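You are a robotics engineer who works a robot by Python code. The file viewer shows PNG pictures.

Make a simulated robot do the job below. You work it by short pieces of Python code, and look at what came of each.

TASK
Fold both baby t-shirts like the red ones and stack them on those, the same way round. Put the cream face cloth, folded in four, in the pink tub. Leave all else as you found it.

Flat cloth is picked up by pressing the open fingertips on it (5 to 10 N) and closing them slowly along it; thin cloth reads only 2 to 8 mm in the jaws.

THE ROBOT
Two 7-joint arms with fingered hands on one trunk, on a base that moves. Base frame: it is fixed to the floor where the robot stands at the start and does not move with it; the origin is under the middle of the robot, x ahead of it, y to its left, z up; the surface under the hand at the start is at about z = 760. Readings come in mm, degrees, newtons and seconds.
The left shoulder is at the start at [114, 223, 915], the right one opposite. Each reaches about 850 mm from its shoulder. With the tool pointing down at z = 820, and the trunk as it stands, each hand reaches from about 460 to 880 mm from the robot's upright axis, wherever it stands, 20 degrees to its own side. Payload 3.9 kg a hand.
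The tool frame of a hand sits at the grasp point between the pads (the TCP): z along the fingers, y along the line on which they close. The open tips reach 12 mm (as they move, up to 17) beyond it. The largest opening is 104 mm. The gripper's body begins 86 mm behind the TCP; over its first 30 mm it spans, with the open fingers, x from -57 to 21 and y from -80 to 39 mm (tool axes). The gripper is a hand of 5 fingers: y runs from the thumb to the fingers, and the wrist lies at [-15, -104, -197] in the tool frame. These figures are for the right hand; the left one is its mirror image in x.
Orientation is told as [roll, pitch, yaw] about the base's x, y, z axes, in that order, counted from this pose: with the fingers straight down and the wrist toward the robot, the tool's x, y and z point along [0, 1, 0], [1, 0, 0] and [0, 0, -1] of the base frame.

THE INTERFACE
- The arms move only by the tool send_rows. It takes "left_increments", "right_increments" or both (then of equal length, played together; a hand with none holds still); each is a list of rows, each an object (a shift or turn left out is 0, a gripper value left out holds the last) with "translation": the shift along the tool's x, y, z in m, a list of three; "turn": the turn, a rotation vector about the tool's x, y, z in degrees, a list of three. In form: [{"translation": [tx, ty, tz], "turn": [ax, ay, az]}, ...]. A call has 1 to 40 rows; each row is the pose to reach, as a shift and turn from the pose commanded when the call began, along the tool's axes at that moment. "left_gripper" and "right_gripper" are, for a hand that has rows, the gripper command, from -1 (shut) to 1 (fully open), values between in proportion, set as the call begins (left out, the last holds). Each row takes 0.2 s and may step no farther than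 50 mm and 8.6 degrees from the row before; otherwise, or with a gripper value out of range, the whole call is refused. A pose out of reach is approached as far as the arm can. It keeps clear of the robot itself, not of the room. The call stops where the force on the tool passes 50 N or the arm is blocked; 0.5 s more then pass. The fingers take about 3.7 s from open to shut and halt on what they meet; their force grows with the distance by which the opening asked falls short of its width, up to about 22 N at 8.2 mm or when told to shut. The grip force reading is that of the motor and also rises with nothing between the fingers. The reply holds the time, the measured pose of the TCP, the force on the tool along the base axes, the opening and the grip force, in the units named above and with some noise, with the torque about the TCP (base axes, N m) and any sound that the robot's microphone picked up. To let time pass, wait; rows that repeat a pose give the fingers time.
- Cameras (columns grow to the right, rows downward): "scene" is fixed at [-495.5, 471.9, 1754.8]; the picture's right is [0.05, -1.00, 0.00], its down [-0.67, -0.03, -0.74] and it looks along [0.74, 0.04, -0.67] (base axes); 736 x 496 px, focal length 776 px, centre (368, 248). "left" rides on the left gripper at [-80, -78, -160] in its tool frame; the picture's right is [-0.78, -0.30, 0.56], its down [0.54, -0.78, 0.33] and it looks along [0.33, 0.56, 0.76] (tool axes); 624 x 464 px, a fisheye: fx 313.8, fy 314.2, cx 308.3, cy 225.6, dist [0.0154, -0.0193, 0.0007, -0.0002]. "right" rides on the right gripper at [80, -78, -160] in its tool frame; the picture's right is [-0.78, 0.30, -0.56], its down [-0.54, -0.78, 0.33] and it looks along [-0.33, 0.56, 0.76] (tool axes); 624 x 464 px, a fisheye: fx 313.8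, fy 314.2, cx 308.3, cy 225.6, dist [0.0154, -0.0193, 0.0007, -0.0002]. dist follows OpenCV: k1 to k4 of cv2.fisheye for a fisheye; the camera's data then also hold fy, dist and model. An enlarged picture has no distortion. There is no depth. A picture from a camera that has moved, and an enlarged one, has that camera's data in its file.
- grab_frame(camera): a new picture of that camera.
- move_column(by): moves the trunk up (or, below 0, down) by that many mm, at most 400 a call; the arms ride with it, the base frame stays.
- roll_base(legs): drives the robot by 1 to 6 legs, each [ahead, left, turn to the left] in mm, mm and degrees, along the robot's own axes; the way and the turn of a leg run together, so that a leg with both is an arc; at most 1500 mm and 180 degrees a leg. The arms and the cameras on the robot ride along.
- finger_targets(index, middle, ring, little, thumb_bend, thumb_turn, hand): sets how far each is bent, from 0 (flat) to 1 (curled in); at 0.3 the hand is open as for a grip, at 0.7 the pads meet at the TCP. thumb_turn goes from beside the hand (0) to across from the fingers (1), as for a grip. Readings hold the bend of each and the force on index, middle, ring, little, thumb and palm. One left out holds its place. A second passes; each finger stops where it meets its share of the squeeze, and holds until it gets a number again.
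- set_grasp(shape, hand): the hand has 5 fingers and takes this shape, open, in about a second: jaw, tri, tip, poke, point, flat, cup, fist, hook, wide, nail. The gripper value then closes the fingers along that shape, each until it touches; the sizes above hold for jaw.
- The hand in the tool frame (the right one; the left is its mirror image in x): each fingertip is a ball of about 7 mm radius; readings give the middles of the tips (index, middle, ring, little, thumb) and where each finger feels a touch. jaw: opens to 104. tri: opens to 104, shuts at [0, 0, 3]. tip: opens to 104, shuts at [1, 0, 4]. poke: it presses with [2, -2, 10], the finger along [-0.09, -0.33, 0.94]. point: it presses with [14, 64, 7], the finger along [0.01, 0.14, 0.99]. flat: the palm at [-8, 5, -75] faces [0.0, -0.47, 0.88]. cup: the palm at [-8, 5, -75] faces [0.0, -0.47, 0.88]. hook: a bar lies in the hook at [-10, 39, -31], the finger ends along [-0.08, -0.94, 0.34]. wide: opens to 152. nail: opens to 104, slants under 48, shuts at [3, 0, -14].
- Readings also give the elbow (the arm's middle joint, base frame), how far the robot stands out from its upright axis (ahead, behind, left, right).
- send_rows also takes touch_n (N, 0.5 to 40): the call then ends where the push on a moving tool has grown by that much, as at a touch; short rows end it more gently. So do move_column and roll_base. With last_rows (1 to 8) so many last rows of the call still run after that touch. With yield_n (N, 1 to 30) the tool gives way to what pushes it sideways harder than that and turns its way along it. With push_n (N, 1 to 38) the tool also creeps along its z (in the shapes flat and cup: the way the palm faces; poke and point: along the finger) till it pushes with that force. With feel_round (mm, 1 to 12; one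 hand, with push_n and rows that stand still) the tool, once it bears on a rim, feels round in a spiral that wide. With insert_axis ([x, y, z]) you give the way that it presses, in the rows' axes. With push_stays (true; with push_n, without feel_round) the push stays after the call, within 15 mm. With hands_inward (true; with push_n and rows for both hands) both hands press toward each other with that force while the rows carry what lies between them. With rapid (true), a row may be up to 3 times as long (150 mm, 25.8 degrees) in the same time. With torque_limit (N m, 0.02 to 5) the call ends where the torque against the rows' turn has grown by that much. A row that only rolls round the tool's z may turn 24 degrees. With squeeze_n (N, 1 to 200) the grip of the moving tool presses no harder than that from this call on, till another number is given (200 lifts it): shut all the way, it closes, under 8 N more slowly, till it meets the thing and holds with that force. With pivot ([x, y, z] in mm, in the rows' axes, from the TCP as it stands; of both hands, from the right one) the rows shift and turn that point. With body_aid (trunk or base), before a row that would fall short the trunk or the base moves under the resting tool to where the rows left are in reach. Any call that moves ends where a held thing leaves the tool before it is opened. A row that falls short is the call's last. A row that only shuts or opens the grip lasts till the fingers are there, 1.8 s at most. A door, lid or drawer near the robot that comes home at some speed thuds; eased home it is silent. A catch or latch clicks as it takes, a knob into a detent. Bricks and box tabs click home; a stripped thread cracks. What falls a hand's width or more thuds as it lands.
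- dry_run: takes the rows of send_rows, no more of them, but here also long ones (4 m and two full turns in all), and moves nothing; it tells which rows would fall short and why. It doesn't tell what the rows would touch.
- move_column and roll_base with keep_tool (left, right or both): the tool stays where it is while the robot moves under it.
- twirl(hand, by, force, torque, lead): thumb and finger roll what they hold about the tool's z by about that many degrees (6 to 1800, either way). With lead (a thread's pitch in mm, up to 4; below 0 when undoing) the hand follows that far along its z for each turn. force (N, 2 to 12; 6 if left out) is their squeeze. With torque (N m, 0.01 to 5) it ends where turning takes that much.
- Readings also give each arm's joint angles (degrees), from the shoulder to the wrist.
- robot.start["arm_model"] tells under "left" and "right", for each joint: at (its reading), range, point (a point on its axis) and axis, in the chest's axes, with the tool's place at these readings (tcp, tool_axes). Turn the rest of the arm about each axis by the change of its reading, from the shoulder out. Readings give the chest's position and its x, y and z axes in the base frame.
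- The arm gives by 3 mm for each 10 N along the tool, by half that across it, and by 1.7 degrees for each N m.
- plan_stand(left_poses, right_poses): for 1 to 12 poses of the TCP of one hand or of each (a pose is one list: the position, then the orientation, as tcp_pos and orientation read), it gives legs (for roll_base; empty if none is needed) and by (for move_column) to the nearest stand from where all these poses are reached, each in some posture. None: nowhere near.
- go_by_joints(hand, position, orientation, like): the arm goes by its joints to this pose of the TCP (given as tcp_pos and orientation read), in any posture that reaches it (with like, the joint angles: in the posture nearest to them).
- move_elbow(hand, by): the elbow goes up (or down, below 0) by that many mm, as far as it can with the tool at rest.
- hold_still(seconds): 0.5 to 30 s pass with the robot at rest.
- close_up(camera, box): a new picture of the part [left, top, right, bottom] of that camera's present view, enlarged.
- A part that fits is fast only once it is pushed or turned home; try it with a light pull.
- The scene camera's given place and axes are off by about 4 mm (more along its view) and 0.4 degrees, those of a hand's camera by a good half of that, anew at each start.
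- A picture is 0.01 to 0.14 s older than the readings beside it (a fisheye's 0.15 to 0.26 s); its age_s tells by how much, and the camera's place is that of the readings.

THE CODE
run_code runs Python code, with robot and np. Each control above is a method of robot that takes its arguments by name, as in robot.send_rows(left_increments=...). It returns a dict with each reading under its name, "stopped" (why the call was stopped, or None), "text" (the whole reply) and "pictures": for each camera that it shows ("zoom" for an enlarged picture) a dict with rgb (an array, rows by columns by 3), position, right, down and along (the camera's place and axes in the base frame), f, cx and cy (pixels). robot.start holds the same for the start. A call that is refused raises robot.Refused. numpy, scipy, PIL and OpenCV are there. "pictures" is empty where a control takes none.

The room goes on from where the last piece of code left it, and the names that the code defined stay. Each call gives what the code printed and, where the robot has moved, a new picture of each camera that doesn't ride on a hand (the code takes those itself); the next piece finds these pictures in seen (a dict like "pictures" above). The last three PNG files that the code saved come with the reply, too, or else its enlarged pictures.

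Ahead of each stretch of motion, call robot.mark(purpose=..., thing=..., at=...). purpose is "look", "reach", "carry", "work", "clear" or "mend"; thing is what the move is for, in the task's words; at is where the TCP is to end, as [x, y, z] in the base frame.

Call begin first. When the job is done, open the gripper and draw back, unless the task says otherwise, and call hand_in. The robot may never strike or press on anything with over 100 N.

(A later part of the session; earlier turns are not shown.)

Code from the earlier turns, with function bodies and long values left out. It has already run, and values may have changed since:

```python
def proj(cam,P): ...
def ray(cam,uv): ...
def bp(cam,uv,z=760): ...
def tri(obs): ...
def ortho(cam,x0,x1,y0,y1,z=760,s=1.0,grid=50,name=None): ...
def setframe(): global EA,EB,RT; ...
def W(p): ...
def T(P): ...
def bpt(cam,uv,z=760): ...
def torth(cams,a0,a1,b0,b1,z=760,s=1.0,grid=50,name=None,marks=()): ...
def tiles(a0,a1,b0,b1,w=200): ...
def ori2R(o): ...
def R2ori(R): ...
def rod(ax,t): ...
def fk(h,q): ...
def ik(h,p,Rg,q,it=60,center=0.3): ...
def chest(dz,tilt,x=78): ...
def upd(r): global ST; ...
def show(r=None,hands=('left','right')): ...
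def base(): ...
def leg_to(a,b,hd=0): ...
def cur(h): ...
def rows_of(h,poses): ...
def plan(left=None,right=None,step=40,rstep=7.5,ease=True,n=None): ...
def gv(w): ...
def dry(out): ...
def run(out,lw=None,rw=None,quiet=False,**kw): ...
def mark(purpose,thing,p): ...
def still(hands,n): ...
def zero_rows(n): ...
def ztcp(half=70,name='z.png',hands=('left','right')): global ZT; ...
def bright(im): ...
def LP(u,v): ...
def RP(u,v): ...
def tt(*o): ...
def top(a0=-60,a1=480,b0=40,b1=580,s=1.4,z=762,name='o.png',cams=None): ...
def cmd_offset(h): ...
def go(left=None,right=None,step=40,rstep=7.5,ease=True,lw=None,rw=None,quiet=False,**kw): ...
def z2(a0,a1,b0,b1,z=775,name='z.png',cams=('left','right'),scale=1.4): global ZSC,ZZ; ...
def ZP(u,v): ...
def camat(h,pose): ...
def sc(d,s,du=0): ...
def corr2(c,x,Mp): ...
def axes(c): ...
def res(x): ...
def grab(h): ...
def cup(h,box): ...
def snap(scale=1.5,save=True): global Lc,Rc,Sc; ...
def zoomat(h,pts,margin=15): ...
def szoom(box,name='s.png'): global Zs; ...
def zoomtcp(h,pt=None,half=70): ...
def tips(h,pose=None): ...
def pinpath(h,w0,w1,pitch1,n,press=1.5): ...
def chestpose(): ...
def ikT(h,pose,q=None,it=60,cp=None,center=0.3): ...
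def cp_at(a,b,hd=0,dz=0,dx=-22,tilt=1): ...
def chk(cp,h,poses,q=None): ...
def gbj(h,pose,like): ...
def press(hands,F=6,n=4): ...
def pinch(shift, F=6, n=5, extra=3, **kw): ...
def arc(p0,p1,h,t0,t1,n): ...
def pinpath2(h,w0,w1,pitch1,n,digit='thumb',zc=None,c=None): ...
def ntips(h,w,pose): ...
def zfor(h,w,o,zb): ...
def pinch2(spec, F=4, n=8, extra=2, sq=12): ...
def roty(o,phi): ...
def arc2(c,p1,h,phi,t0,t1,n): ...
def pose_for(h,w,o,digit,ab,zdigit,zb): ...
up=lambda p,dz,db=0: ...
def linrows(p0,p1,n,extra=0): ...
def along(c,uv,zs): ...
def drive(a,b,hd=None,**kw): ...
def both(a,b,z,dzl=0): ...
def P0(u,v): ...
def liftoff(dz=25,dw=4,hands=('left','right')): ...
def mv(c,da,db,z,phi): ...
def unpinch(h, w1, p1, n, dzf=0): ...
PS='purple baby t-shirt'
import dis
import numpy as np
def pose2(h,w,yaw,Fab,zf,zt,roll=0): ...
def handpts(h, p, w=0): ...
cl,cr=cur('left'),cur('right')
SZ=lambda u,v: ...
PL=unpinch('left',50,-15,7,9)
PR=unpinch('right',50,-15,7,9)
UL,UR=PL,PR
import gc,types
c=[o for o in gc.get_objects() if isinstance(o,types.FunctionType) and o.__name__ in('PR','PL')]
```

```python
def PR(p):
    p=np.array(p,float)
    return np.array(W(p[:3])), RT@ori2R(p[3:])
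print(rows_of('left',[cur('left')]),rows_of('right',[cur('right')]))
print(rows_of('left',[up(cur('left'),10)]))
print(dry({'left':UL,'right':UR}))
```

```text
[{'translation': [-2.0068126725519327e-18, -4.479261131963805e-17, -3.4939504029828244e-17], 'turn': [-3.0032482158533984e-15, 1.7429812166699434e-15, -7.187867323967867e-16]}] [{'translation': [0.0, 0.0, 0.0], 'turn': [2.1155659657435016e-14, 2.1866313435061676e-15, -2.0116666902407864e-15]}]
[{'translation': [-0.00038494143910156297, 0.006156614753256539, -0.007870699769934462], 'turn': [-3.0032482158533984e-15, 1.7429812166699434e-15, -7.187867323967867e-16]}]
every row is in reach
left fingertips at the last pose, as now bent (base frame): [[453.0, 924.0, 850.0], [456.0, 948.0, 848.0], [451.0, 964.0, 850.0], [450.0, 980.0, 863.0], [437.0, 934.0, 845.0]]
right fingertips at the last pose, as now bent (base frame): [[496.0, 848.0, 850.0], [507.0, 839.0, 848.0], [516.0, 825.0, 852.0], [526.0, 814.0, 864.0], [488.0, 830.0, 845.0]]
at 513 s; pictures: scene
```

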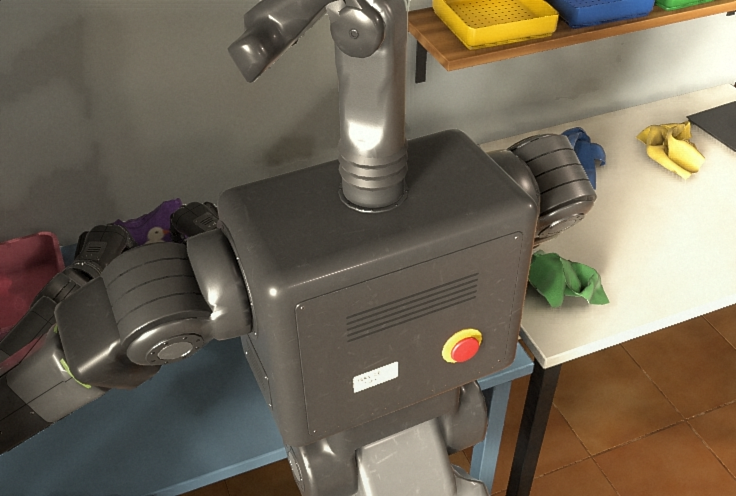

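```python
mark('clear',PS,up(UL[-1],80))
r=run({'left':UL,'right':UR},lw=50,rw=50,quiet=True)
cl,cr=cur('left'),cur('right')
r=go(left=[up(cl,35),[400,590,950,-6,-6,-22]],right=[up(cr,35),[400,450,950,6,-6,22]],lw=53,rw=53)
snap(); top(340,600,400,660,3,850)
```

```text
t 516.4 stopped None
left tab [399.9 591.  949.8] ori [ -6.2  -5.8 -22.1] F [-0.6, -0.1, 0.4] w 52.2 gf 0.0 ff [0.0, 0.0, 0.0, 0.1, 0.1, 0.0] q [76, 64, -83, 106, 72, -42, 23]
right tab [399.  450.5 950.8] ori [ 5.9 -6.2 22.1] F [0.1, 0.2, -0.2] w 52.6 gf 0.0 ff [0.0, 0.1, 0.0, 0.0, 0.0, 0.0] q [48, 0, -50, 95, 16, -85, 40]
at 516 s; pictures: scene, hands.png, o.png
```

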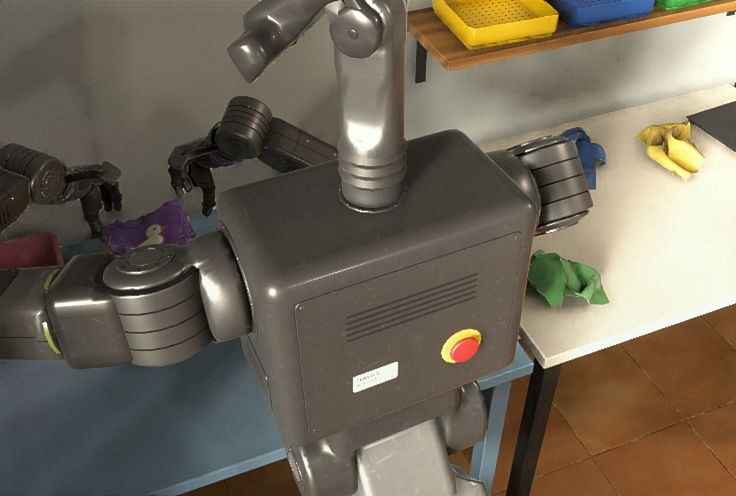

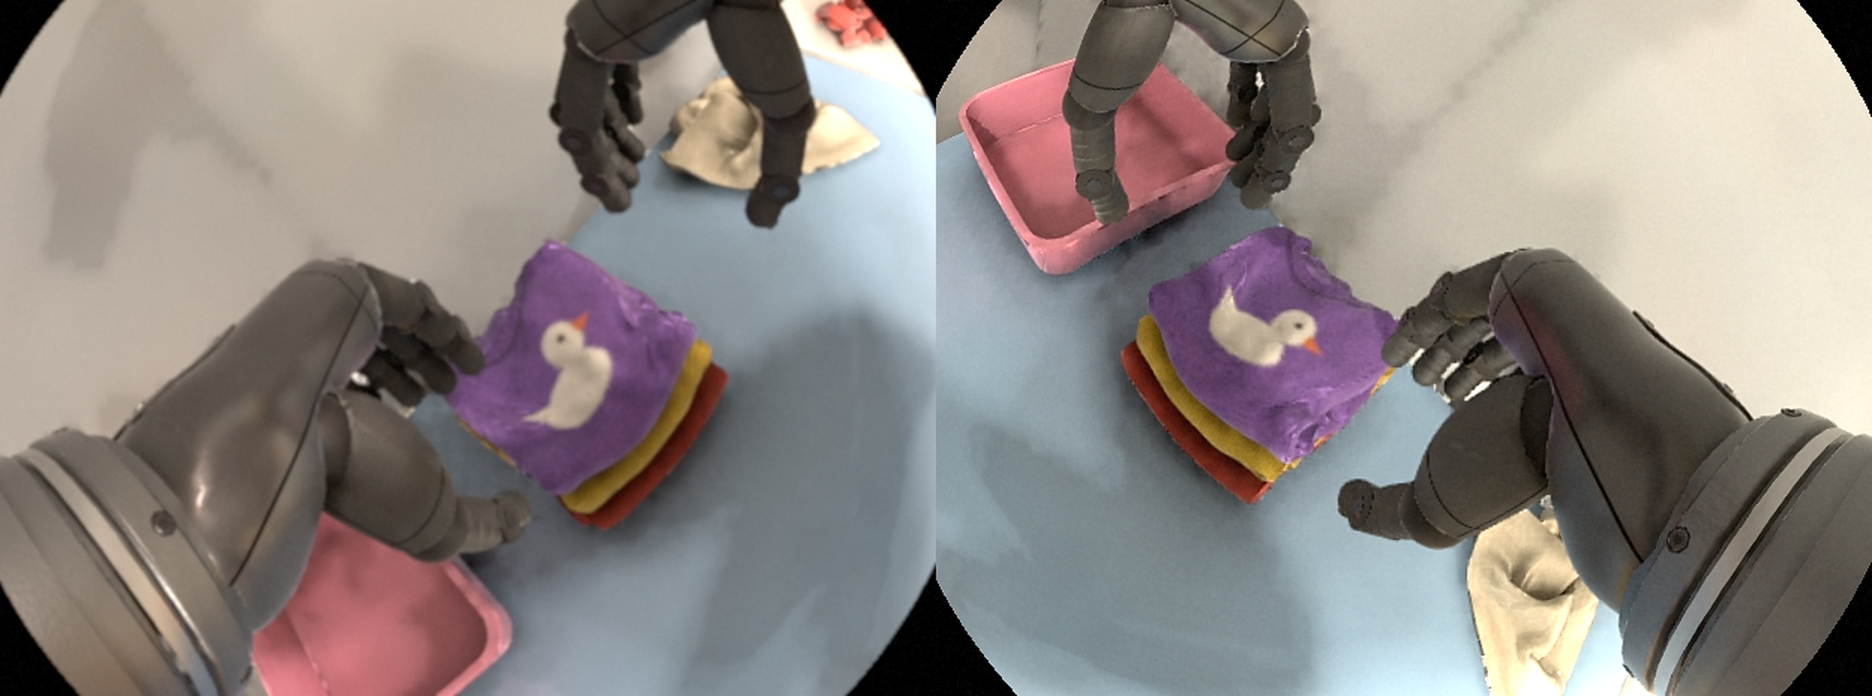

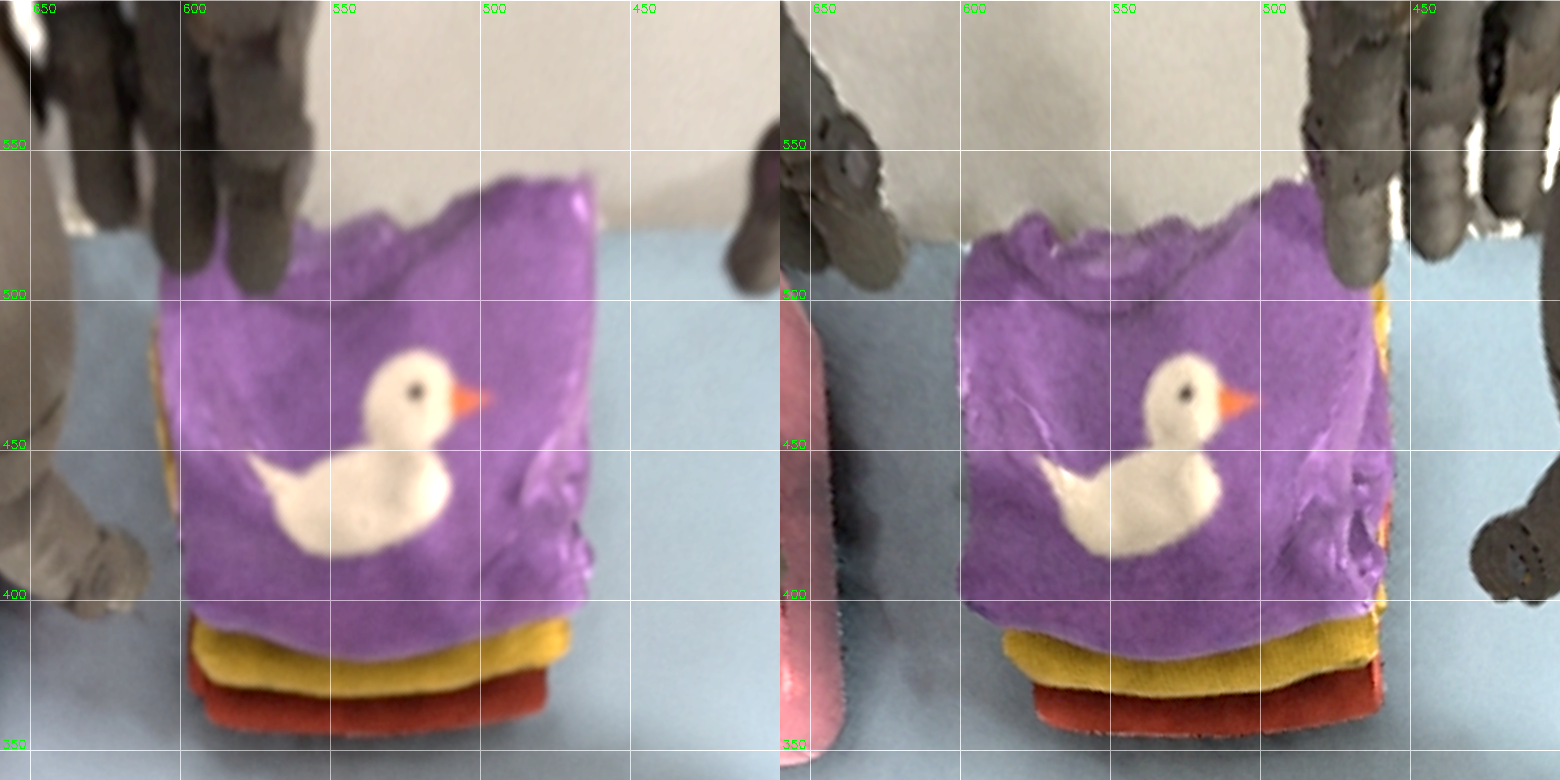

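```python
z2(370,560,450,615,850,name='z.png')
print('eye',end=' '); tt(LP(561,339),RP(1298,326))
szoom([85,175,215,262])
```

```text
eye [463. 523. 857.] [0. 0.]
at 516 s; pictures: z.png, s.png
```

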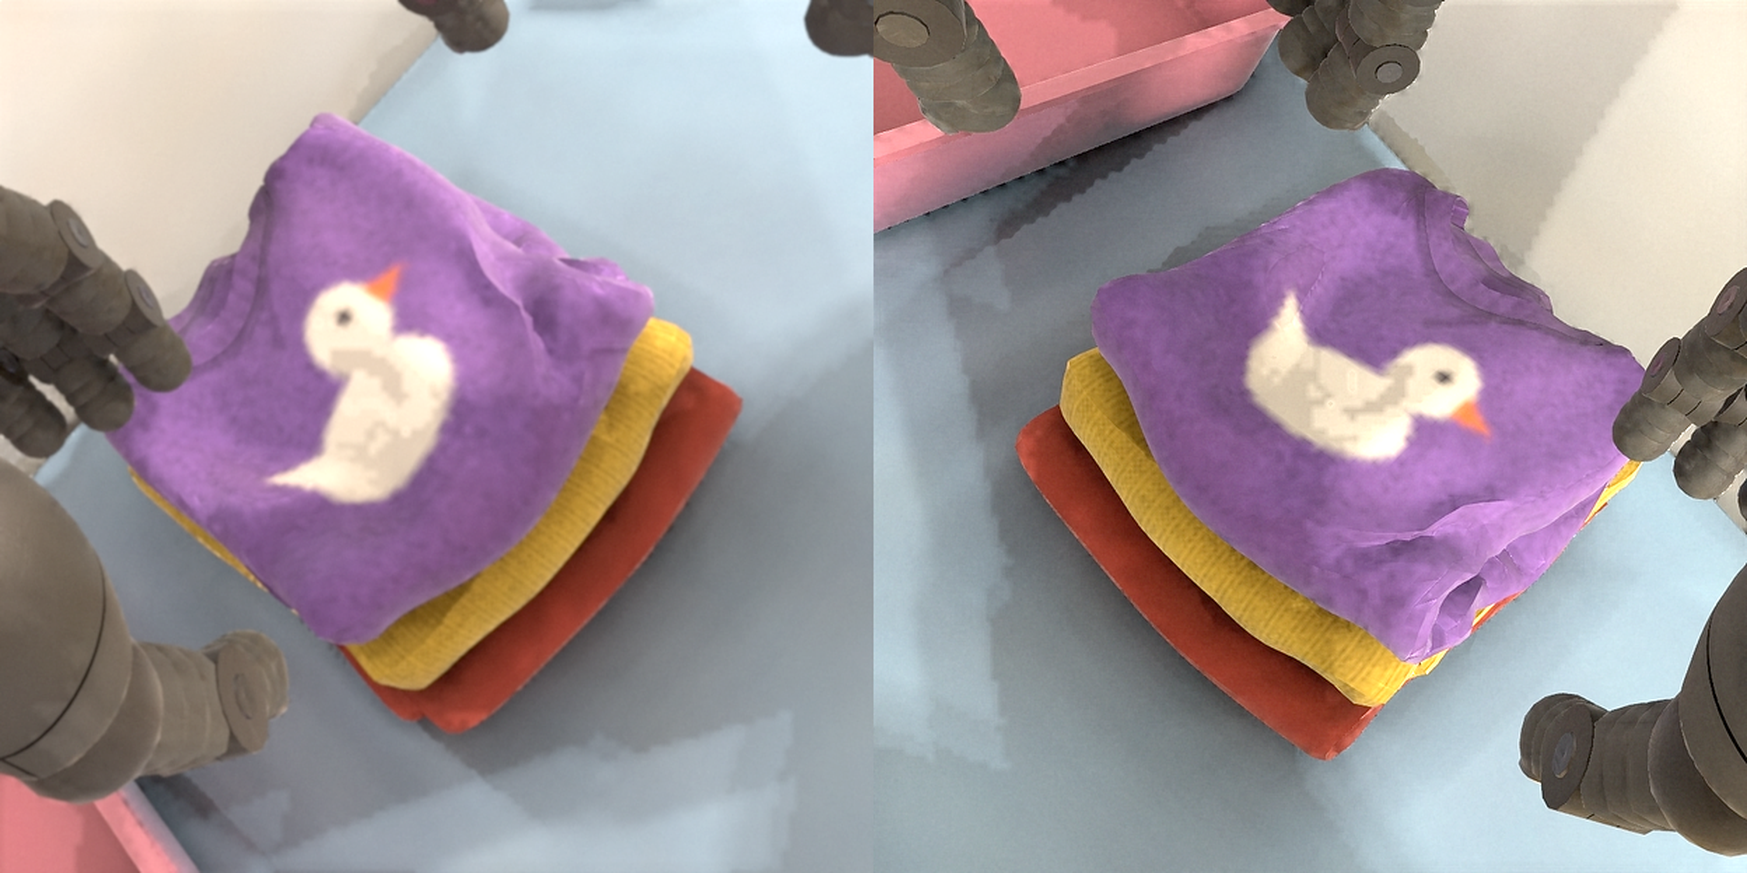

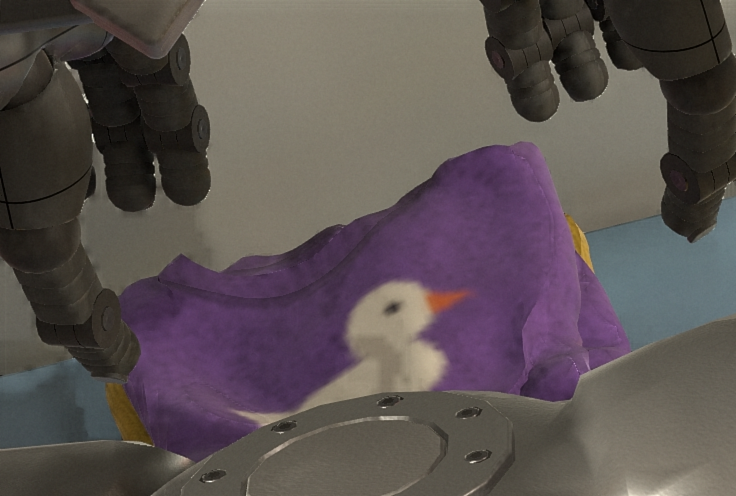

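```python
print('R shoulder',end=' '); tt(ZP(322,115),SZ(522,143))
print('L collar tip',end=' '); tt(ZP(1467,200),SZ(181,255))
z2(360,600,80,310,770,name='z.png')
top(300,620,640,960,2.5,845,name='o2.png')
```

```text
R shoulder [531. 467. 858.] [0.1 0.1]
L collar tip [545. 580. 834.] [0.2 0.2]
at 516 s; pictures: z.png, o2.png
```

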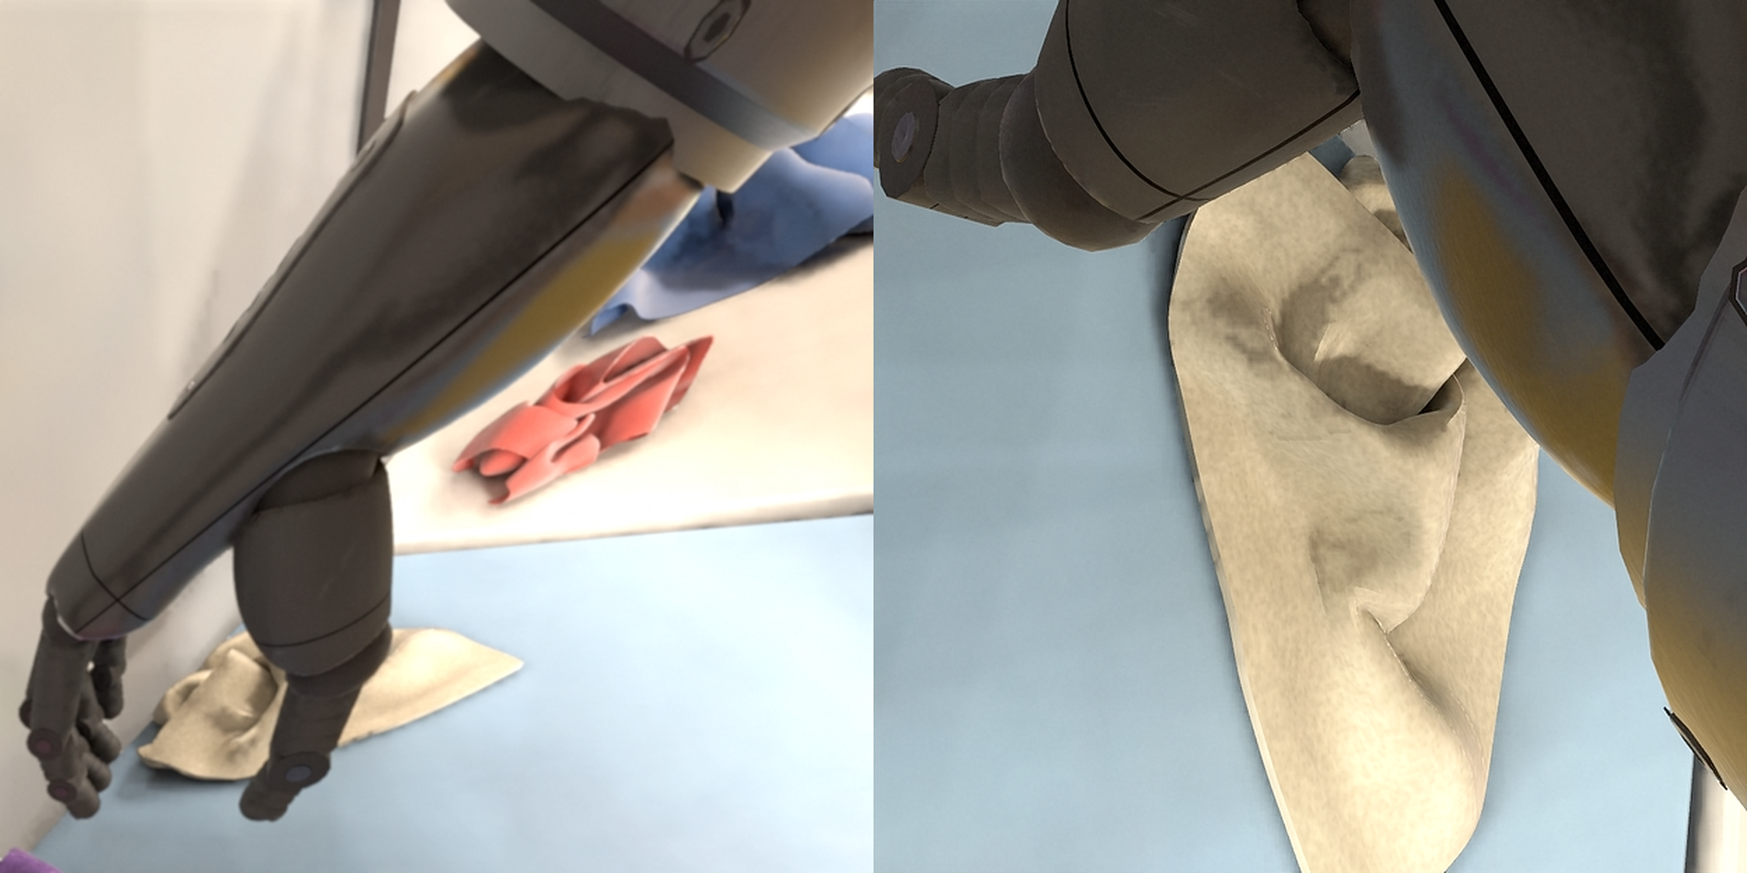

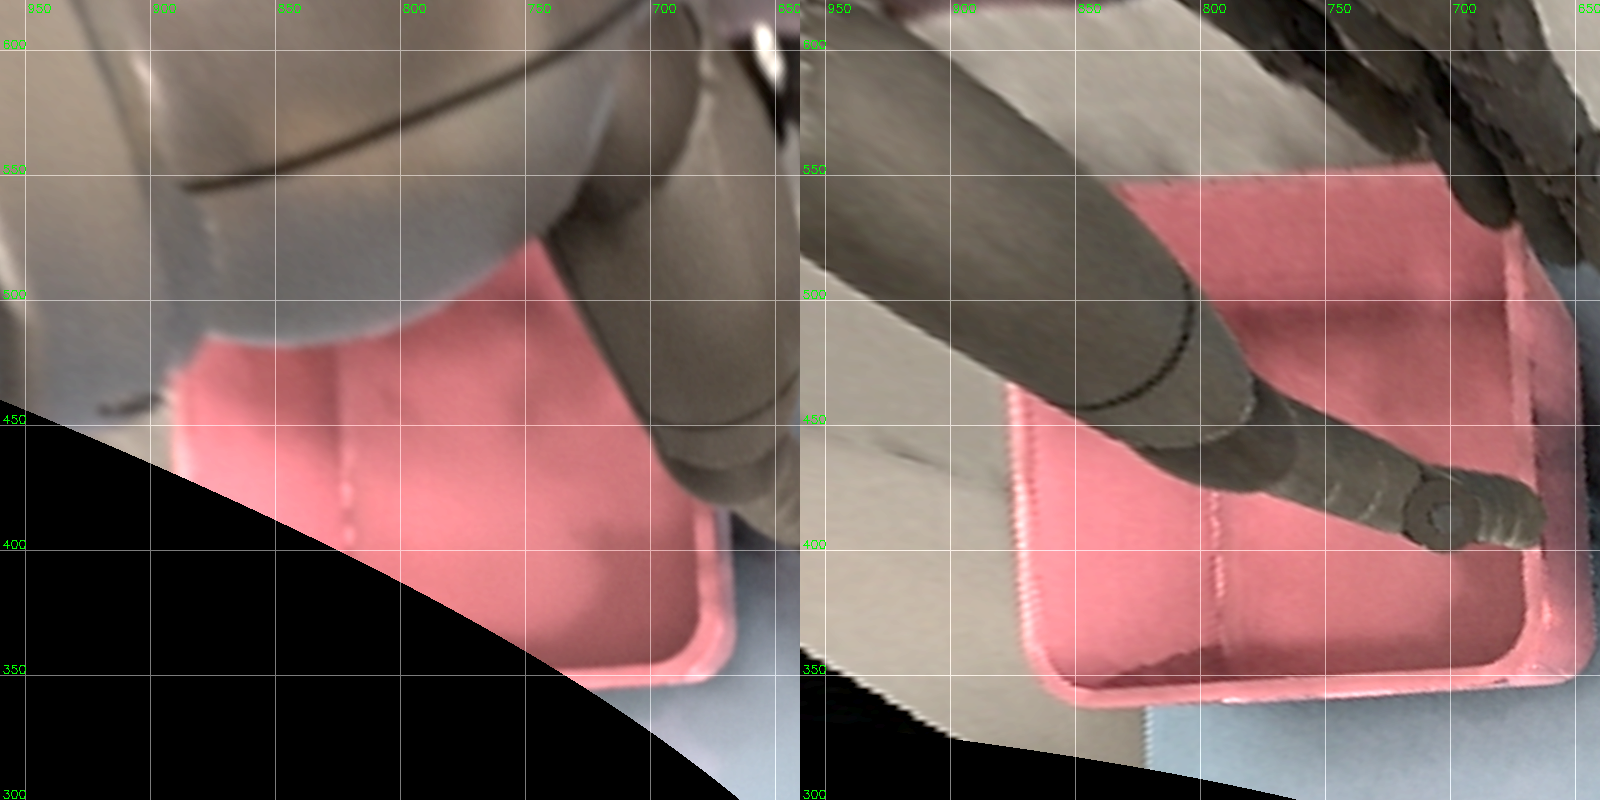

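```python
CS='cream face cloth'
Lw=[[430,470,950,-3,-3,-45],[470,330,900,0,0,-70]]
Rw=[[365,290,940,3,-3,15],[335,140,885,0,-2,10]]
mark('reach',CS,[385,140,775,0,0,0])
r=go(left=Lw,right=Rw,lw=46,rw=46)
snap(); top(330,620,50,350,3,772)
```

```text
t 519.5 stopped None
left tab [470.7 327.3 899.7] ori [ -0.1   0.1 -69.7] F [-0.4, 0.0, 0.3] w 46.1 gf 0.1 ff [0.0, 0.0, 0.0, 0.0, 0.0, 0.1] q [76, 15, -83, 62, 95, -53, -32]
right tab [335.3 139.5 883.5] ori [ 0.2 -2.  10.1] F [0.0, 0.3, 0.1] w 45.0 gf 0.1 ff [0.0, 0.1, 0.0, 0.0, 0.0, 0.0] q [21, 45, -33, 126, 26, -80, 41]
at 519 s; pictures: scene, hands.png, o.png
```

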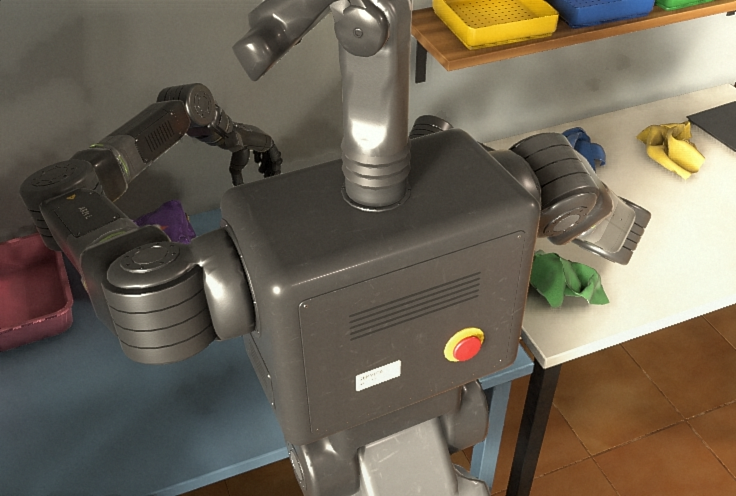

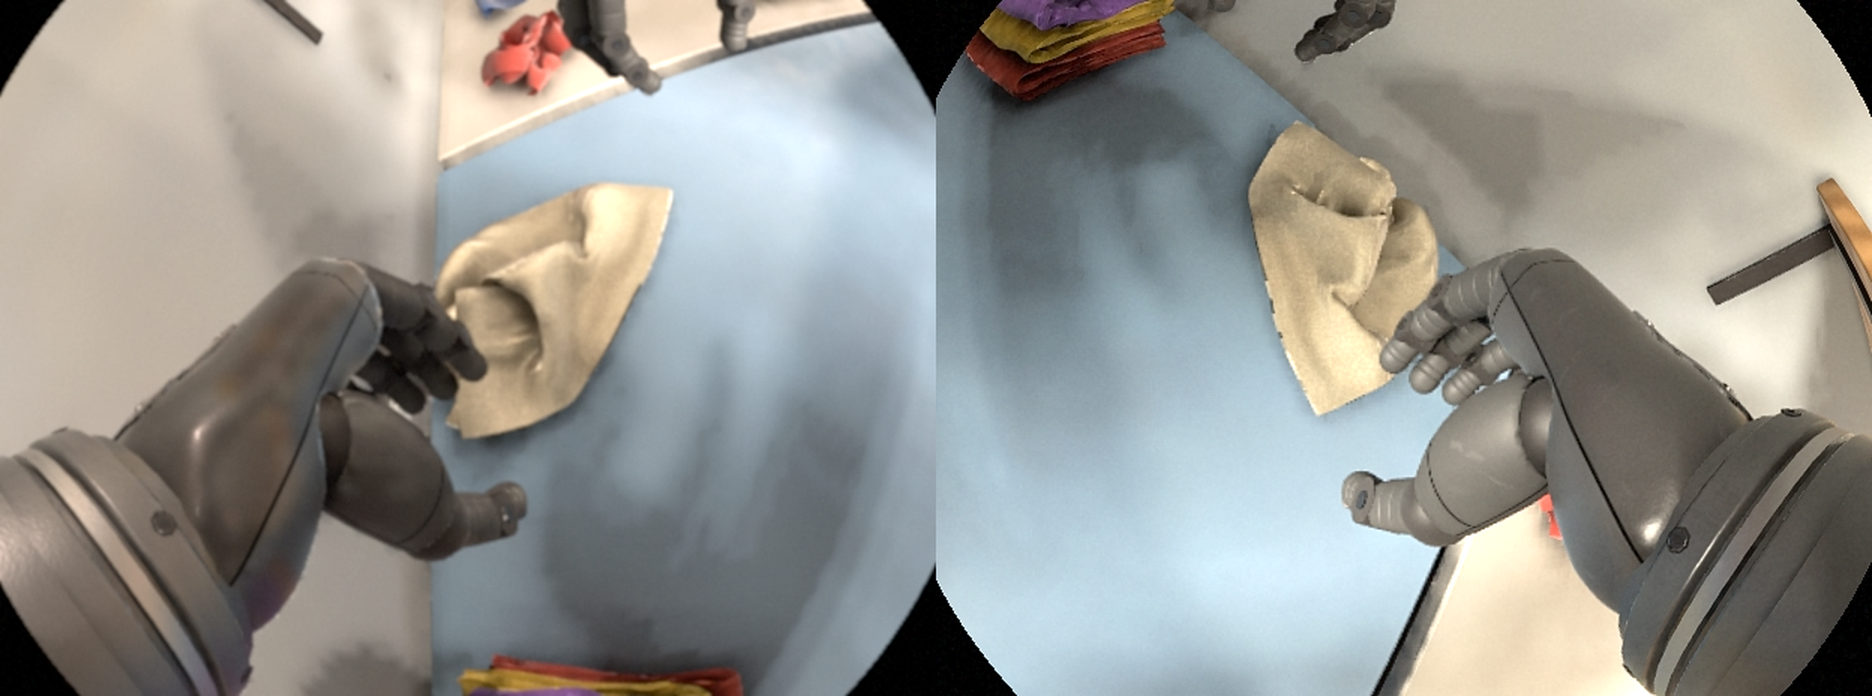

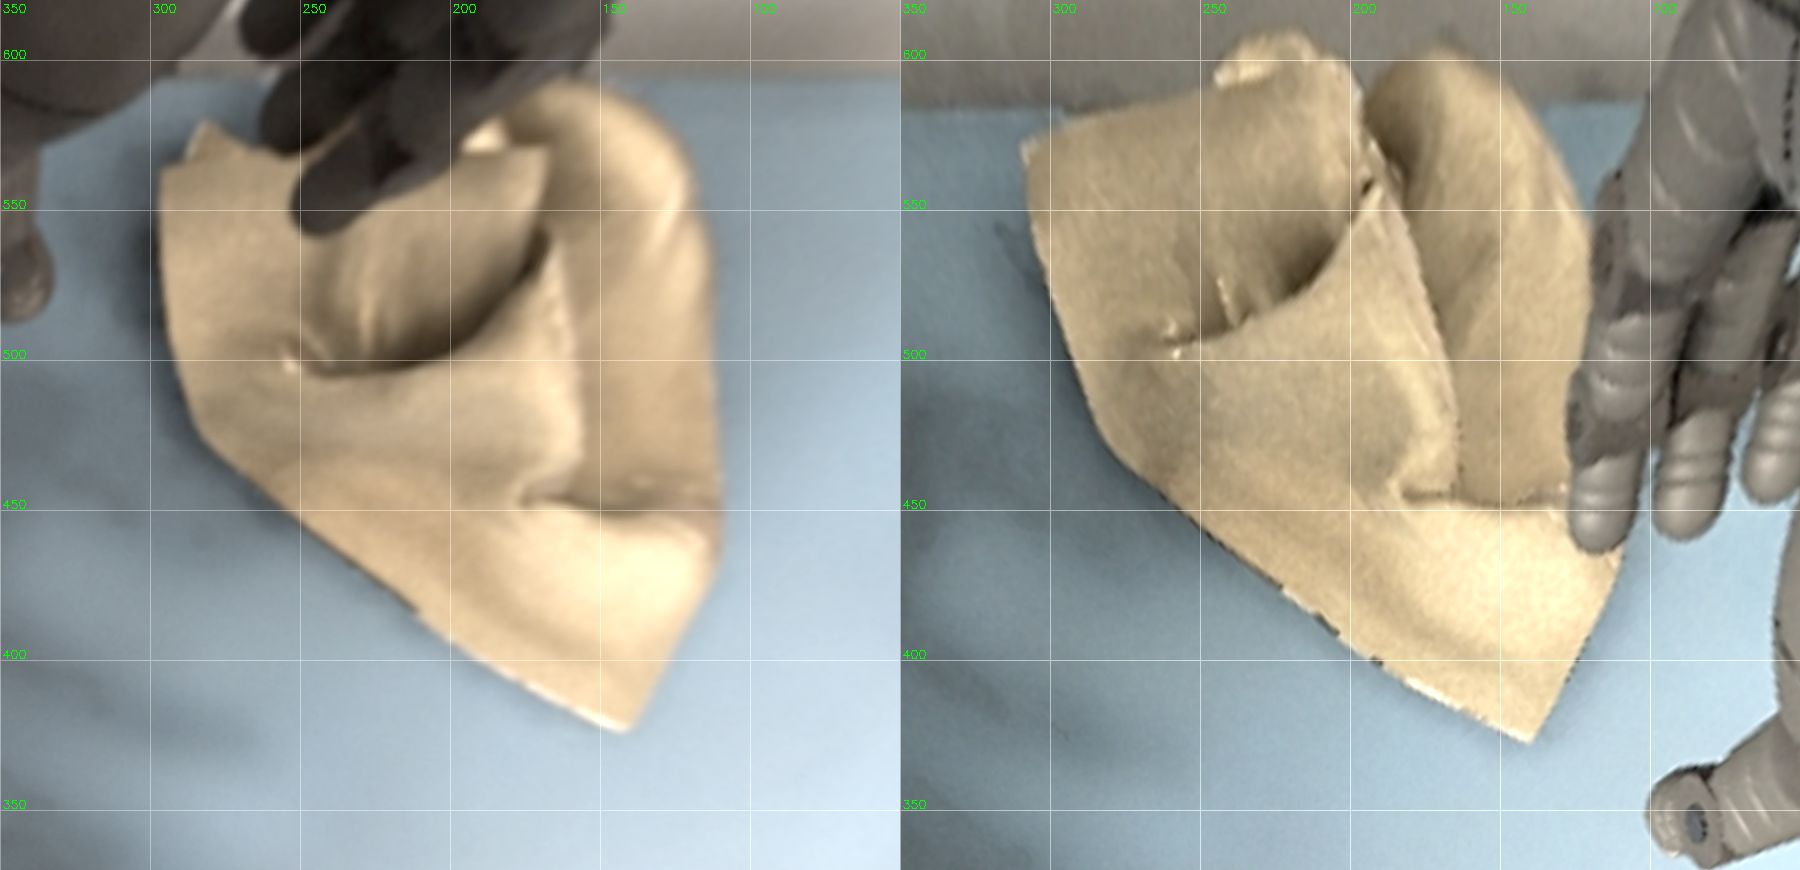

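```python
z2(490,600,220,330,778,name='z.png')
```

```text
at 519 s; pictures: z.png
```

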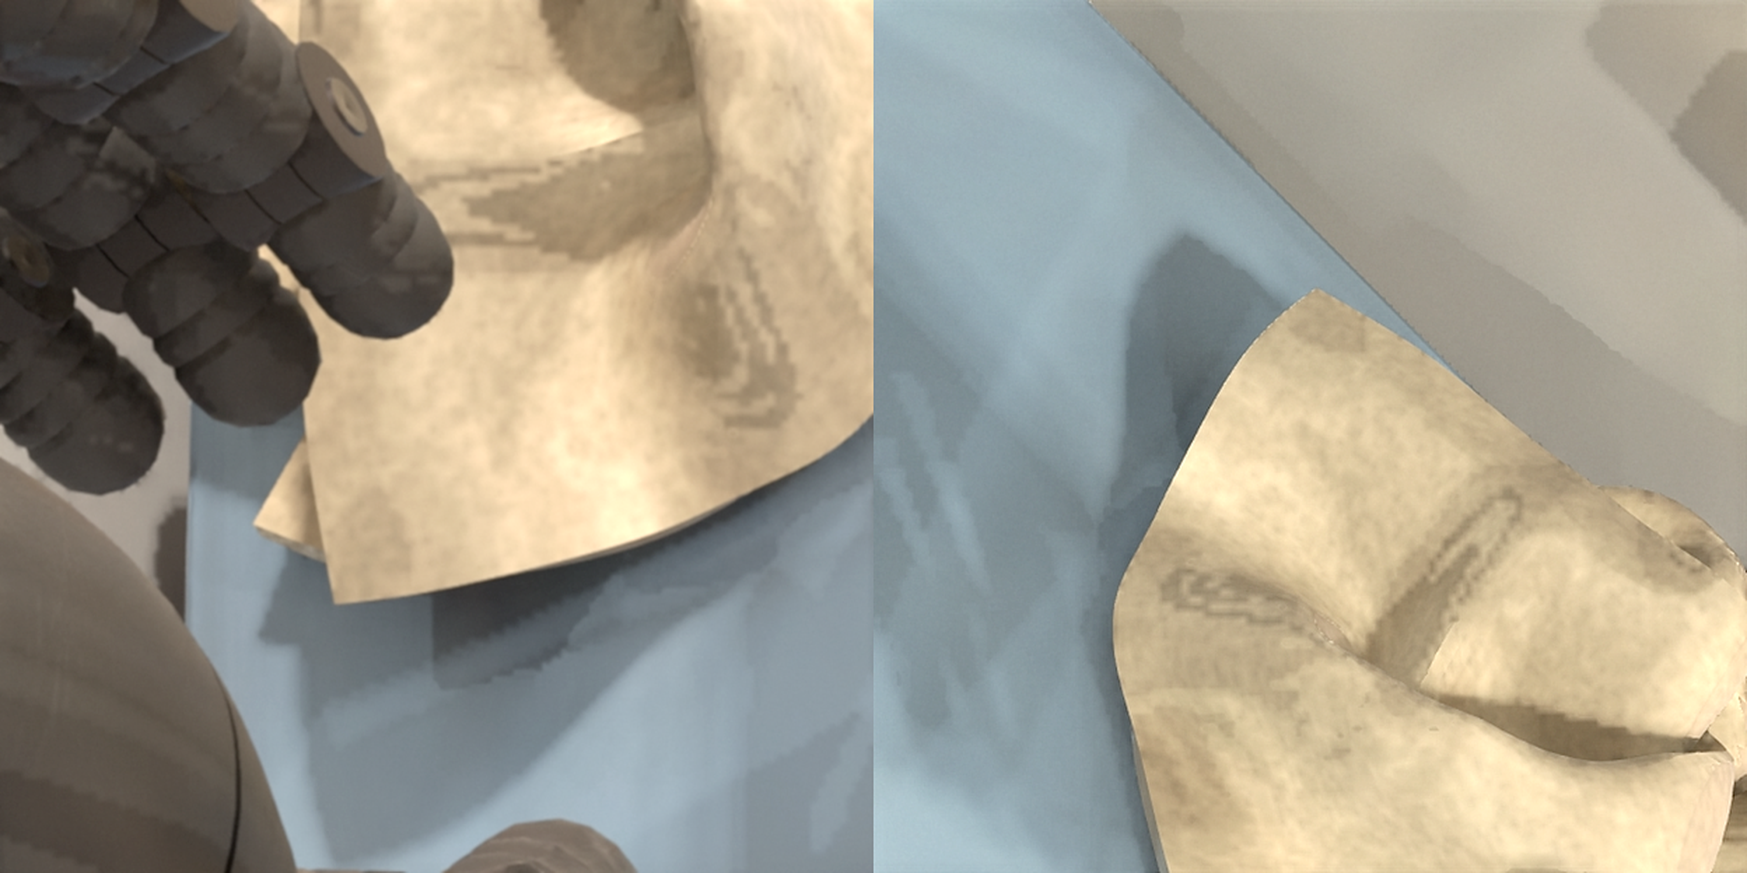

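```python
print('corner2',end=' '); tt(ZP(335,603),ZP(1315,290))
print('corner1',end=' '); tt(LP(672,189),RP(1319,416))
for z in (765,772,780,790):
    print(z,np.round(bpt(*ZP(255,524),z=z)),np.round(bpt(*ZP(560,562),z=z)),np.round(bpt(*ZP(1200,430),z=z)),np.round(bpt(*ZP(820,462),z=z)),np.round(bpt(*ZP(1115,600),z=z)))
print('peak',end=' '); tt(LP(457,290),RP(1395,195))
z2(400,560,440,600,820,name='z3.png',cams=('right',))
```

```text
corner2 [551. 301. 788.] [0.4 0.4]
corner1 [376. 137. 766.] [0. 0.]
765 [584. 280. 765.] [526. 294. 765.] [527. 300. 765.] [483. 285. 765.] [482. 284. 765.]
772 [578. 282. 772.] [522. 296. 772.] [520. 298. 772.] [480. 287. 772.] [476. 282. 772.]
780 [573. 285. 780.] [518. 298. 780.] [511. 295. 780.] [477. 289. 780.] [469. 280. 780.]
790 [565. 288. 790.] [513. 300. 790.] [501. 291. 790.] [473. 292. 790.] [460. 277. 790.]
peak [540. 197. 811.] [1.2 1.2]
at 519 s; pictures: z3.png
```

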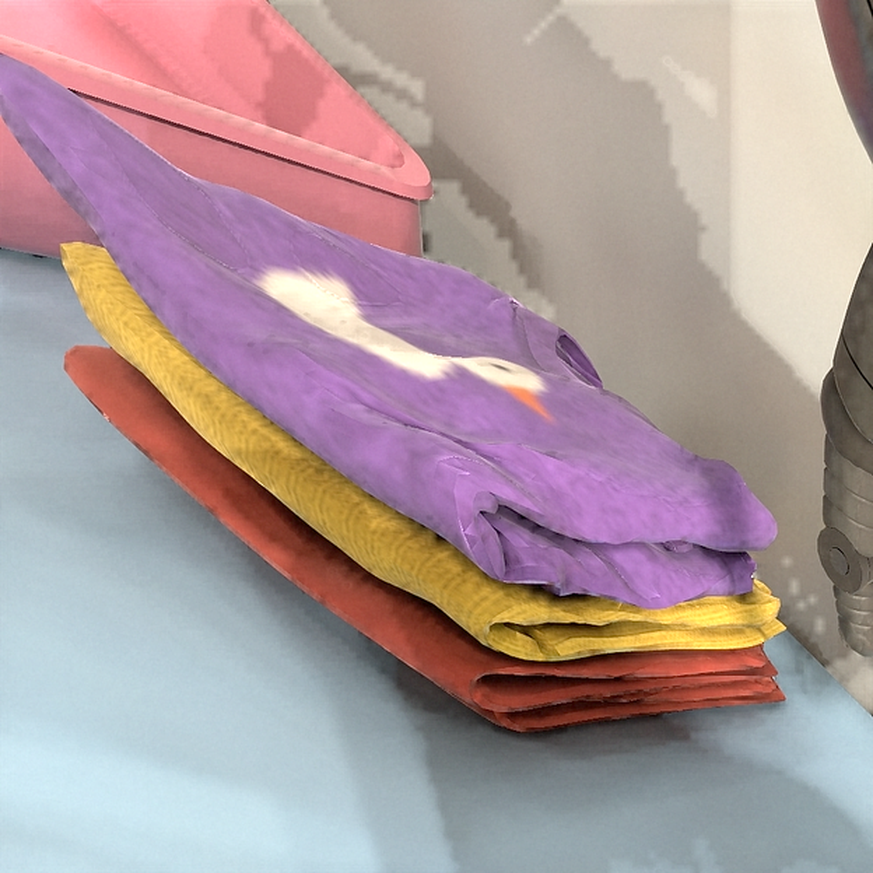

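```python
pr=pose_for('right',48,[0,-6,-3],'fingers',(425,151),'thumb',768)
pl=pose2('left',46,-90,(529,265),784,765,roll=7)
print(np.round(pl,1),np.round(pr,1))
print(np.round(handpts('left',pl,46)));print(np.round(ntips('right',48,pr)))
Lw=[[510,305,850,5,-12,-84],up(pl,28)+np.array([0,4,0,0,0,0]),pl]
Rw=[[372,148,840,0,-5,2],up(pr,28),pr]
print(dry(plan(left=Lw,right=Rw)))
```

```text
[526.  294.4 785.2   7.  -20.  -90. ] [393.9 155.1 781.3   0.   -6.   -3. ]
[[521. 265. 791.]
 [537. 265. 793.]
 [553. 266. 799.]
 [567. 270. 812.]
 [526. 322. 772.]
 [577. 270. 849.]
 [573. 271. 880.]
 [570. 294. 898.]
 [567. 312. 922.]
 [570. 387. 864.]]
[[425. 159. 781.]
 [425. 143. 781.]
 [424. 126. 784.]
 [423. 111. 797.]
 [363. 157. 775.]]
left hand would fall short: row 5, 6, 7 (row 5: the arm is stretched; short by 18.0 mm and 5.0 degrees; the last pose is in reach with the trunk moved by -150.0 mm; with body_aid the robot looks for a place from which the rows are in reach)
left fingertips at the last pose, as now bent (base frame): [[700.0, 703.0, 791.0], [715.0, 710.0, 793.0], [729.0, 719.0, 799.0], [740.0, 726.0, 814.0], [682.0, 758.0, 772.0]]
right fingertips at the last pose, as now bent (base frame): [[657.0, 566.0, 781.0], [664.0, 550.0, 781.0], [670.0, 535.0, 784.0], [676.0, 521.0, 797.0], [603.0, 538.0, 775.0]]
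at 519 s; pictures: scene
```

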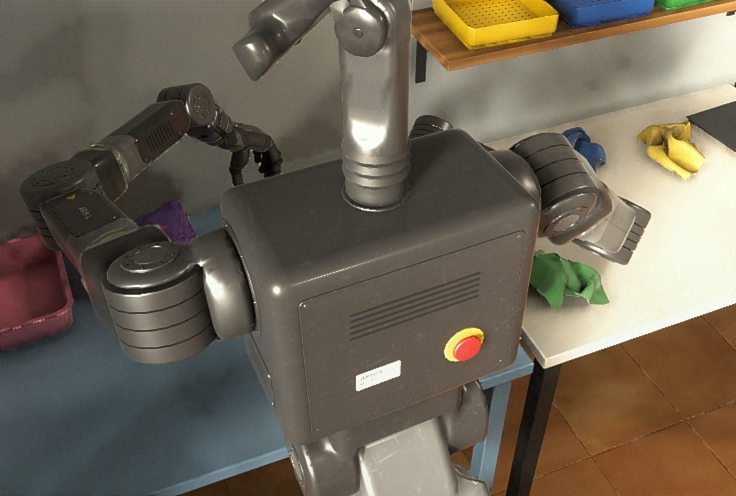

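```python
for roll,yaw in [(18,-85),(22,-80),(26,-80),(22,-70)]:
    pl=pose2('left',46,yaw,(530,266),783,765,roll=roll)
    Lw=[[505,305,850,roll*0.7,-12,yaw+3],up(pl,28)+np.array([0,4,0,0,0,0]),pl]
    print(roll,yaw,np.round(pl,1)); print(np.round(handpts('left',pl,46)).tolist())
    print(dry(plan(left=Lw,right=Rw)).split('\n')[0] if isinstance(dry(plan(left=Lw,right=Rw)),str) else '')
```

```text
18 -85 [523.9 294.8 785.1  18.  -20.  -85. ]
[[522.0, 264.0, 790.0], [538.0, 268.0, 795.0], [552.0, 271.0, 803.0], [563.0, 277.0, 819.0], [522.0, 322.0, 772.0], [566.0, 277.0, 857.0], [557.0, 276.0, 887.0], [547.0, 299.0, 904.0], [536.0, 316.0, 927.0], [539.0, 391.0, 870.0]]
every row is in reach
22 -80 [521.2 294.  785.1  22.  -20.5 -80. ]
[[522.0, 264.0, 790.0], [538.0, 268.0, 796.0], [551.0, 273.0, 805.0], [560.0, 280.0, 822.0], [518.0, 321.0, 772.0], [560.0, 280.0, 860.0], [549.0, 279.0, 889.0], [536.0, 300.0, 906.0], [522.0, 316.0, 928.0], [520.0, 391.0, 871.0]]
every row is in reach
26 -80 [521.  293.8 785.3  26.  -20.5 -80. ]
[[523.0, 263.0, 790.0], [537.0, 269.0, 797.0], [550.0, 274.0, 807.0], [557.0, 280.0, 824.0], [518.0, 321.0, 772.0], [555.0, 280.0, 862.0], [542.0, 278.0, 891.0], [528.0, 299.0, 907.0], [512.0, 314.0, 928.0], [512.0, 390.0, 872.0]]
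every row is in reach
22 -70 [516.5 292.  785.1  22.  -20.5 -70. ]
[[523.0, 262.0, 790.0], [537.0, 270.0, 796.0], [549.0, 277.0, 805.0], [557.0, 285.0, 822.0], [508.0, 318.0, 772.0], [557.0, 285.0, 860.0], [546.0, 282.0, 889.0], [530.0, 300.0, 906.0], [513.0, 314.0, 928.0], [498.0, 388.0, 871.0]]
every row is in reach
at 519 s; pictures: scene
```

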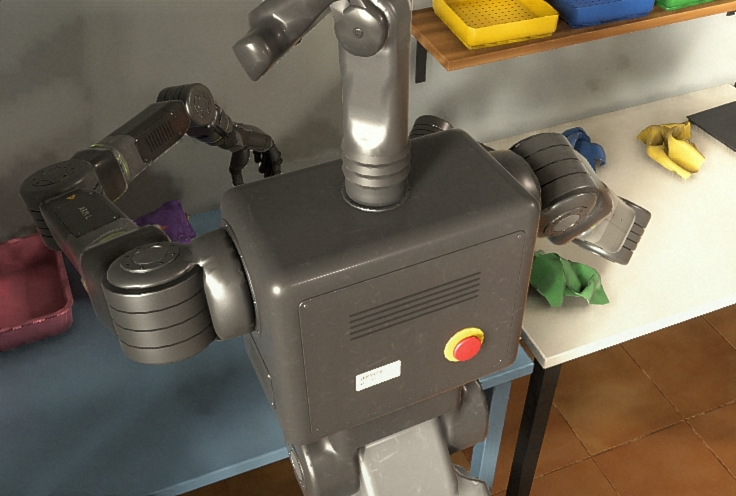

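```python
pl=pose2('left',46,-85,(533,266),779,765,roll=20)
print(np.round(pl,1)); print(np.round(handpts('left',pl,46)).tolist())
Lw=[[508,305,850,14,-12,-82],up(pl,28)+np.array([0,4,0,0,0,0]),pl]
mark('reach',CS,pl)
r=go(left=Lw,right=Rw,lw=46,rw=48,step=30)
ztcp(80)
```

```text
[526.7 295.2 783.3  20.  -16.  -85. ]
[[525.0, 265.0, 786.0], [541.0, 267.0, 792.0], [555.0, 270.0, 801.0], [565.0, 275.0, 817.0], [525.0, 324.0, 772.0], [567.0, 272.0, 855.0], [557.0, 270.0, 885.0], [547.0, 291.0, 903.0], [535.0, 306.0, 927.0], [538.0, 386.0, 876.0]]
t 522.0 stopped None
left tab [526.8 296.7 784.1] ori [ 20.1 -15.8 -85.4] F [-1.0, 0.1, 0.7] w 46.1 gf 0.0 ff [0.0, 0.0, 0.0, 0.1, 0.0, 0.0] q [58, 1, -62, 30, 107, -42, -99]
right tab [394.1 155.8 781.2] ori [-0.1 -6.  -2.8] F [-0.1, 0.2, 0.0] w 47.2 gf 0.0 ff [0.0, 0.0, 0.1, 0.1, 0.0, 0.0] q [19, 31, -38, 106, 4, -69, 50]
at 522 s; pictures: scene, z.png
```

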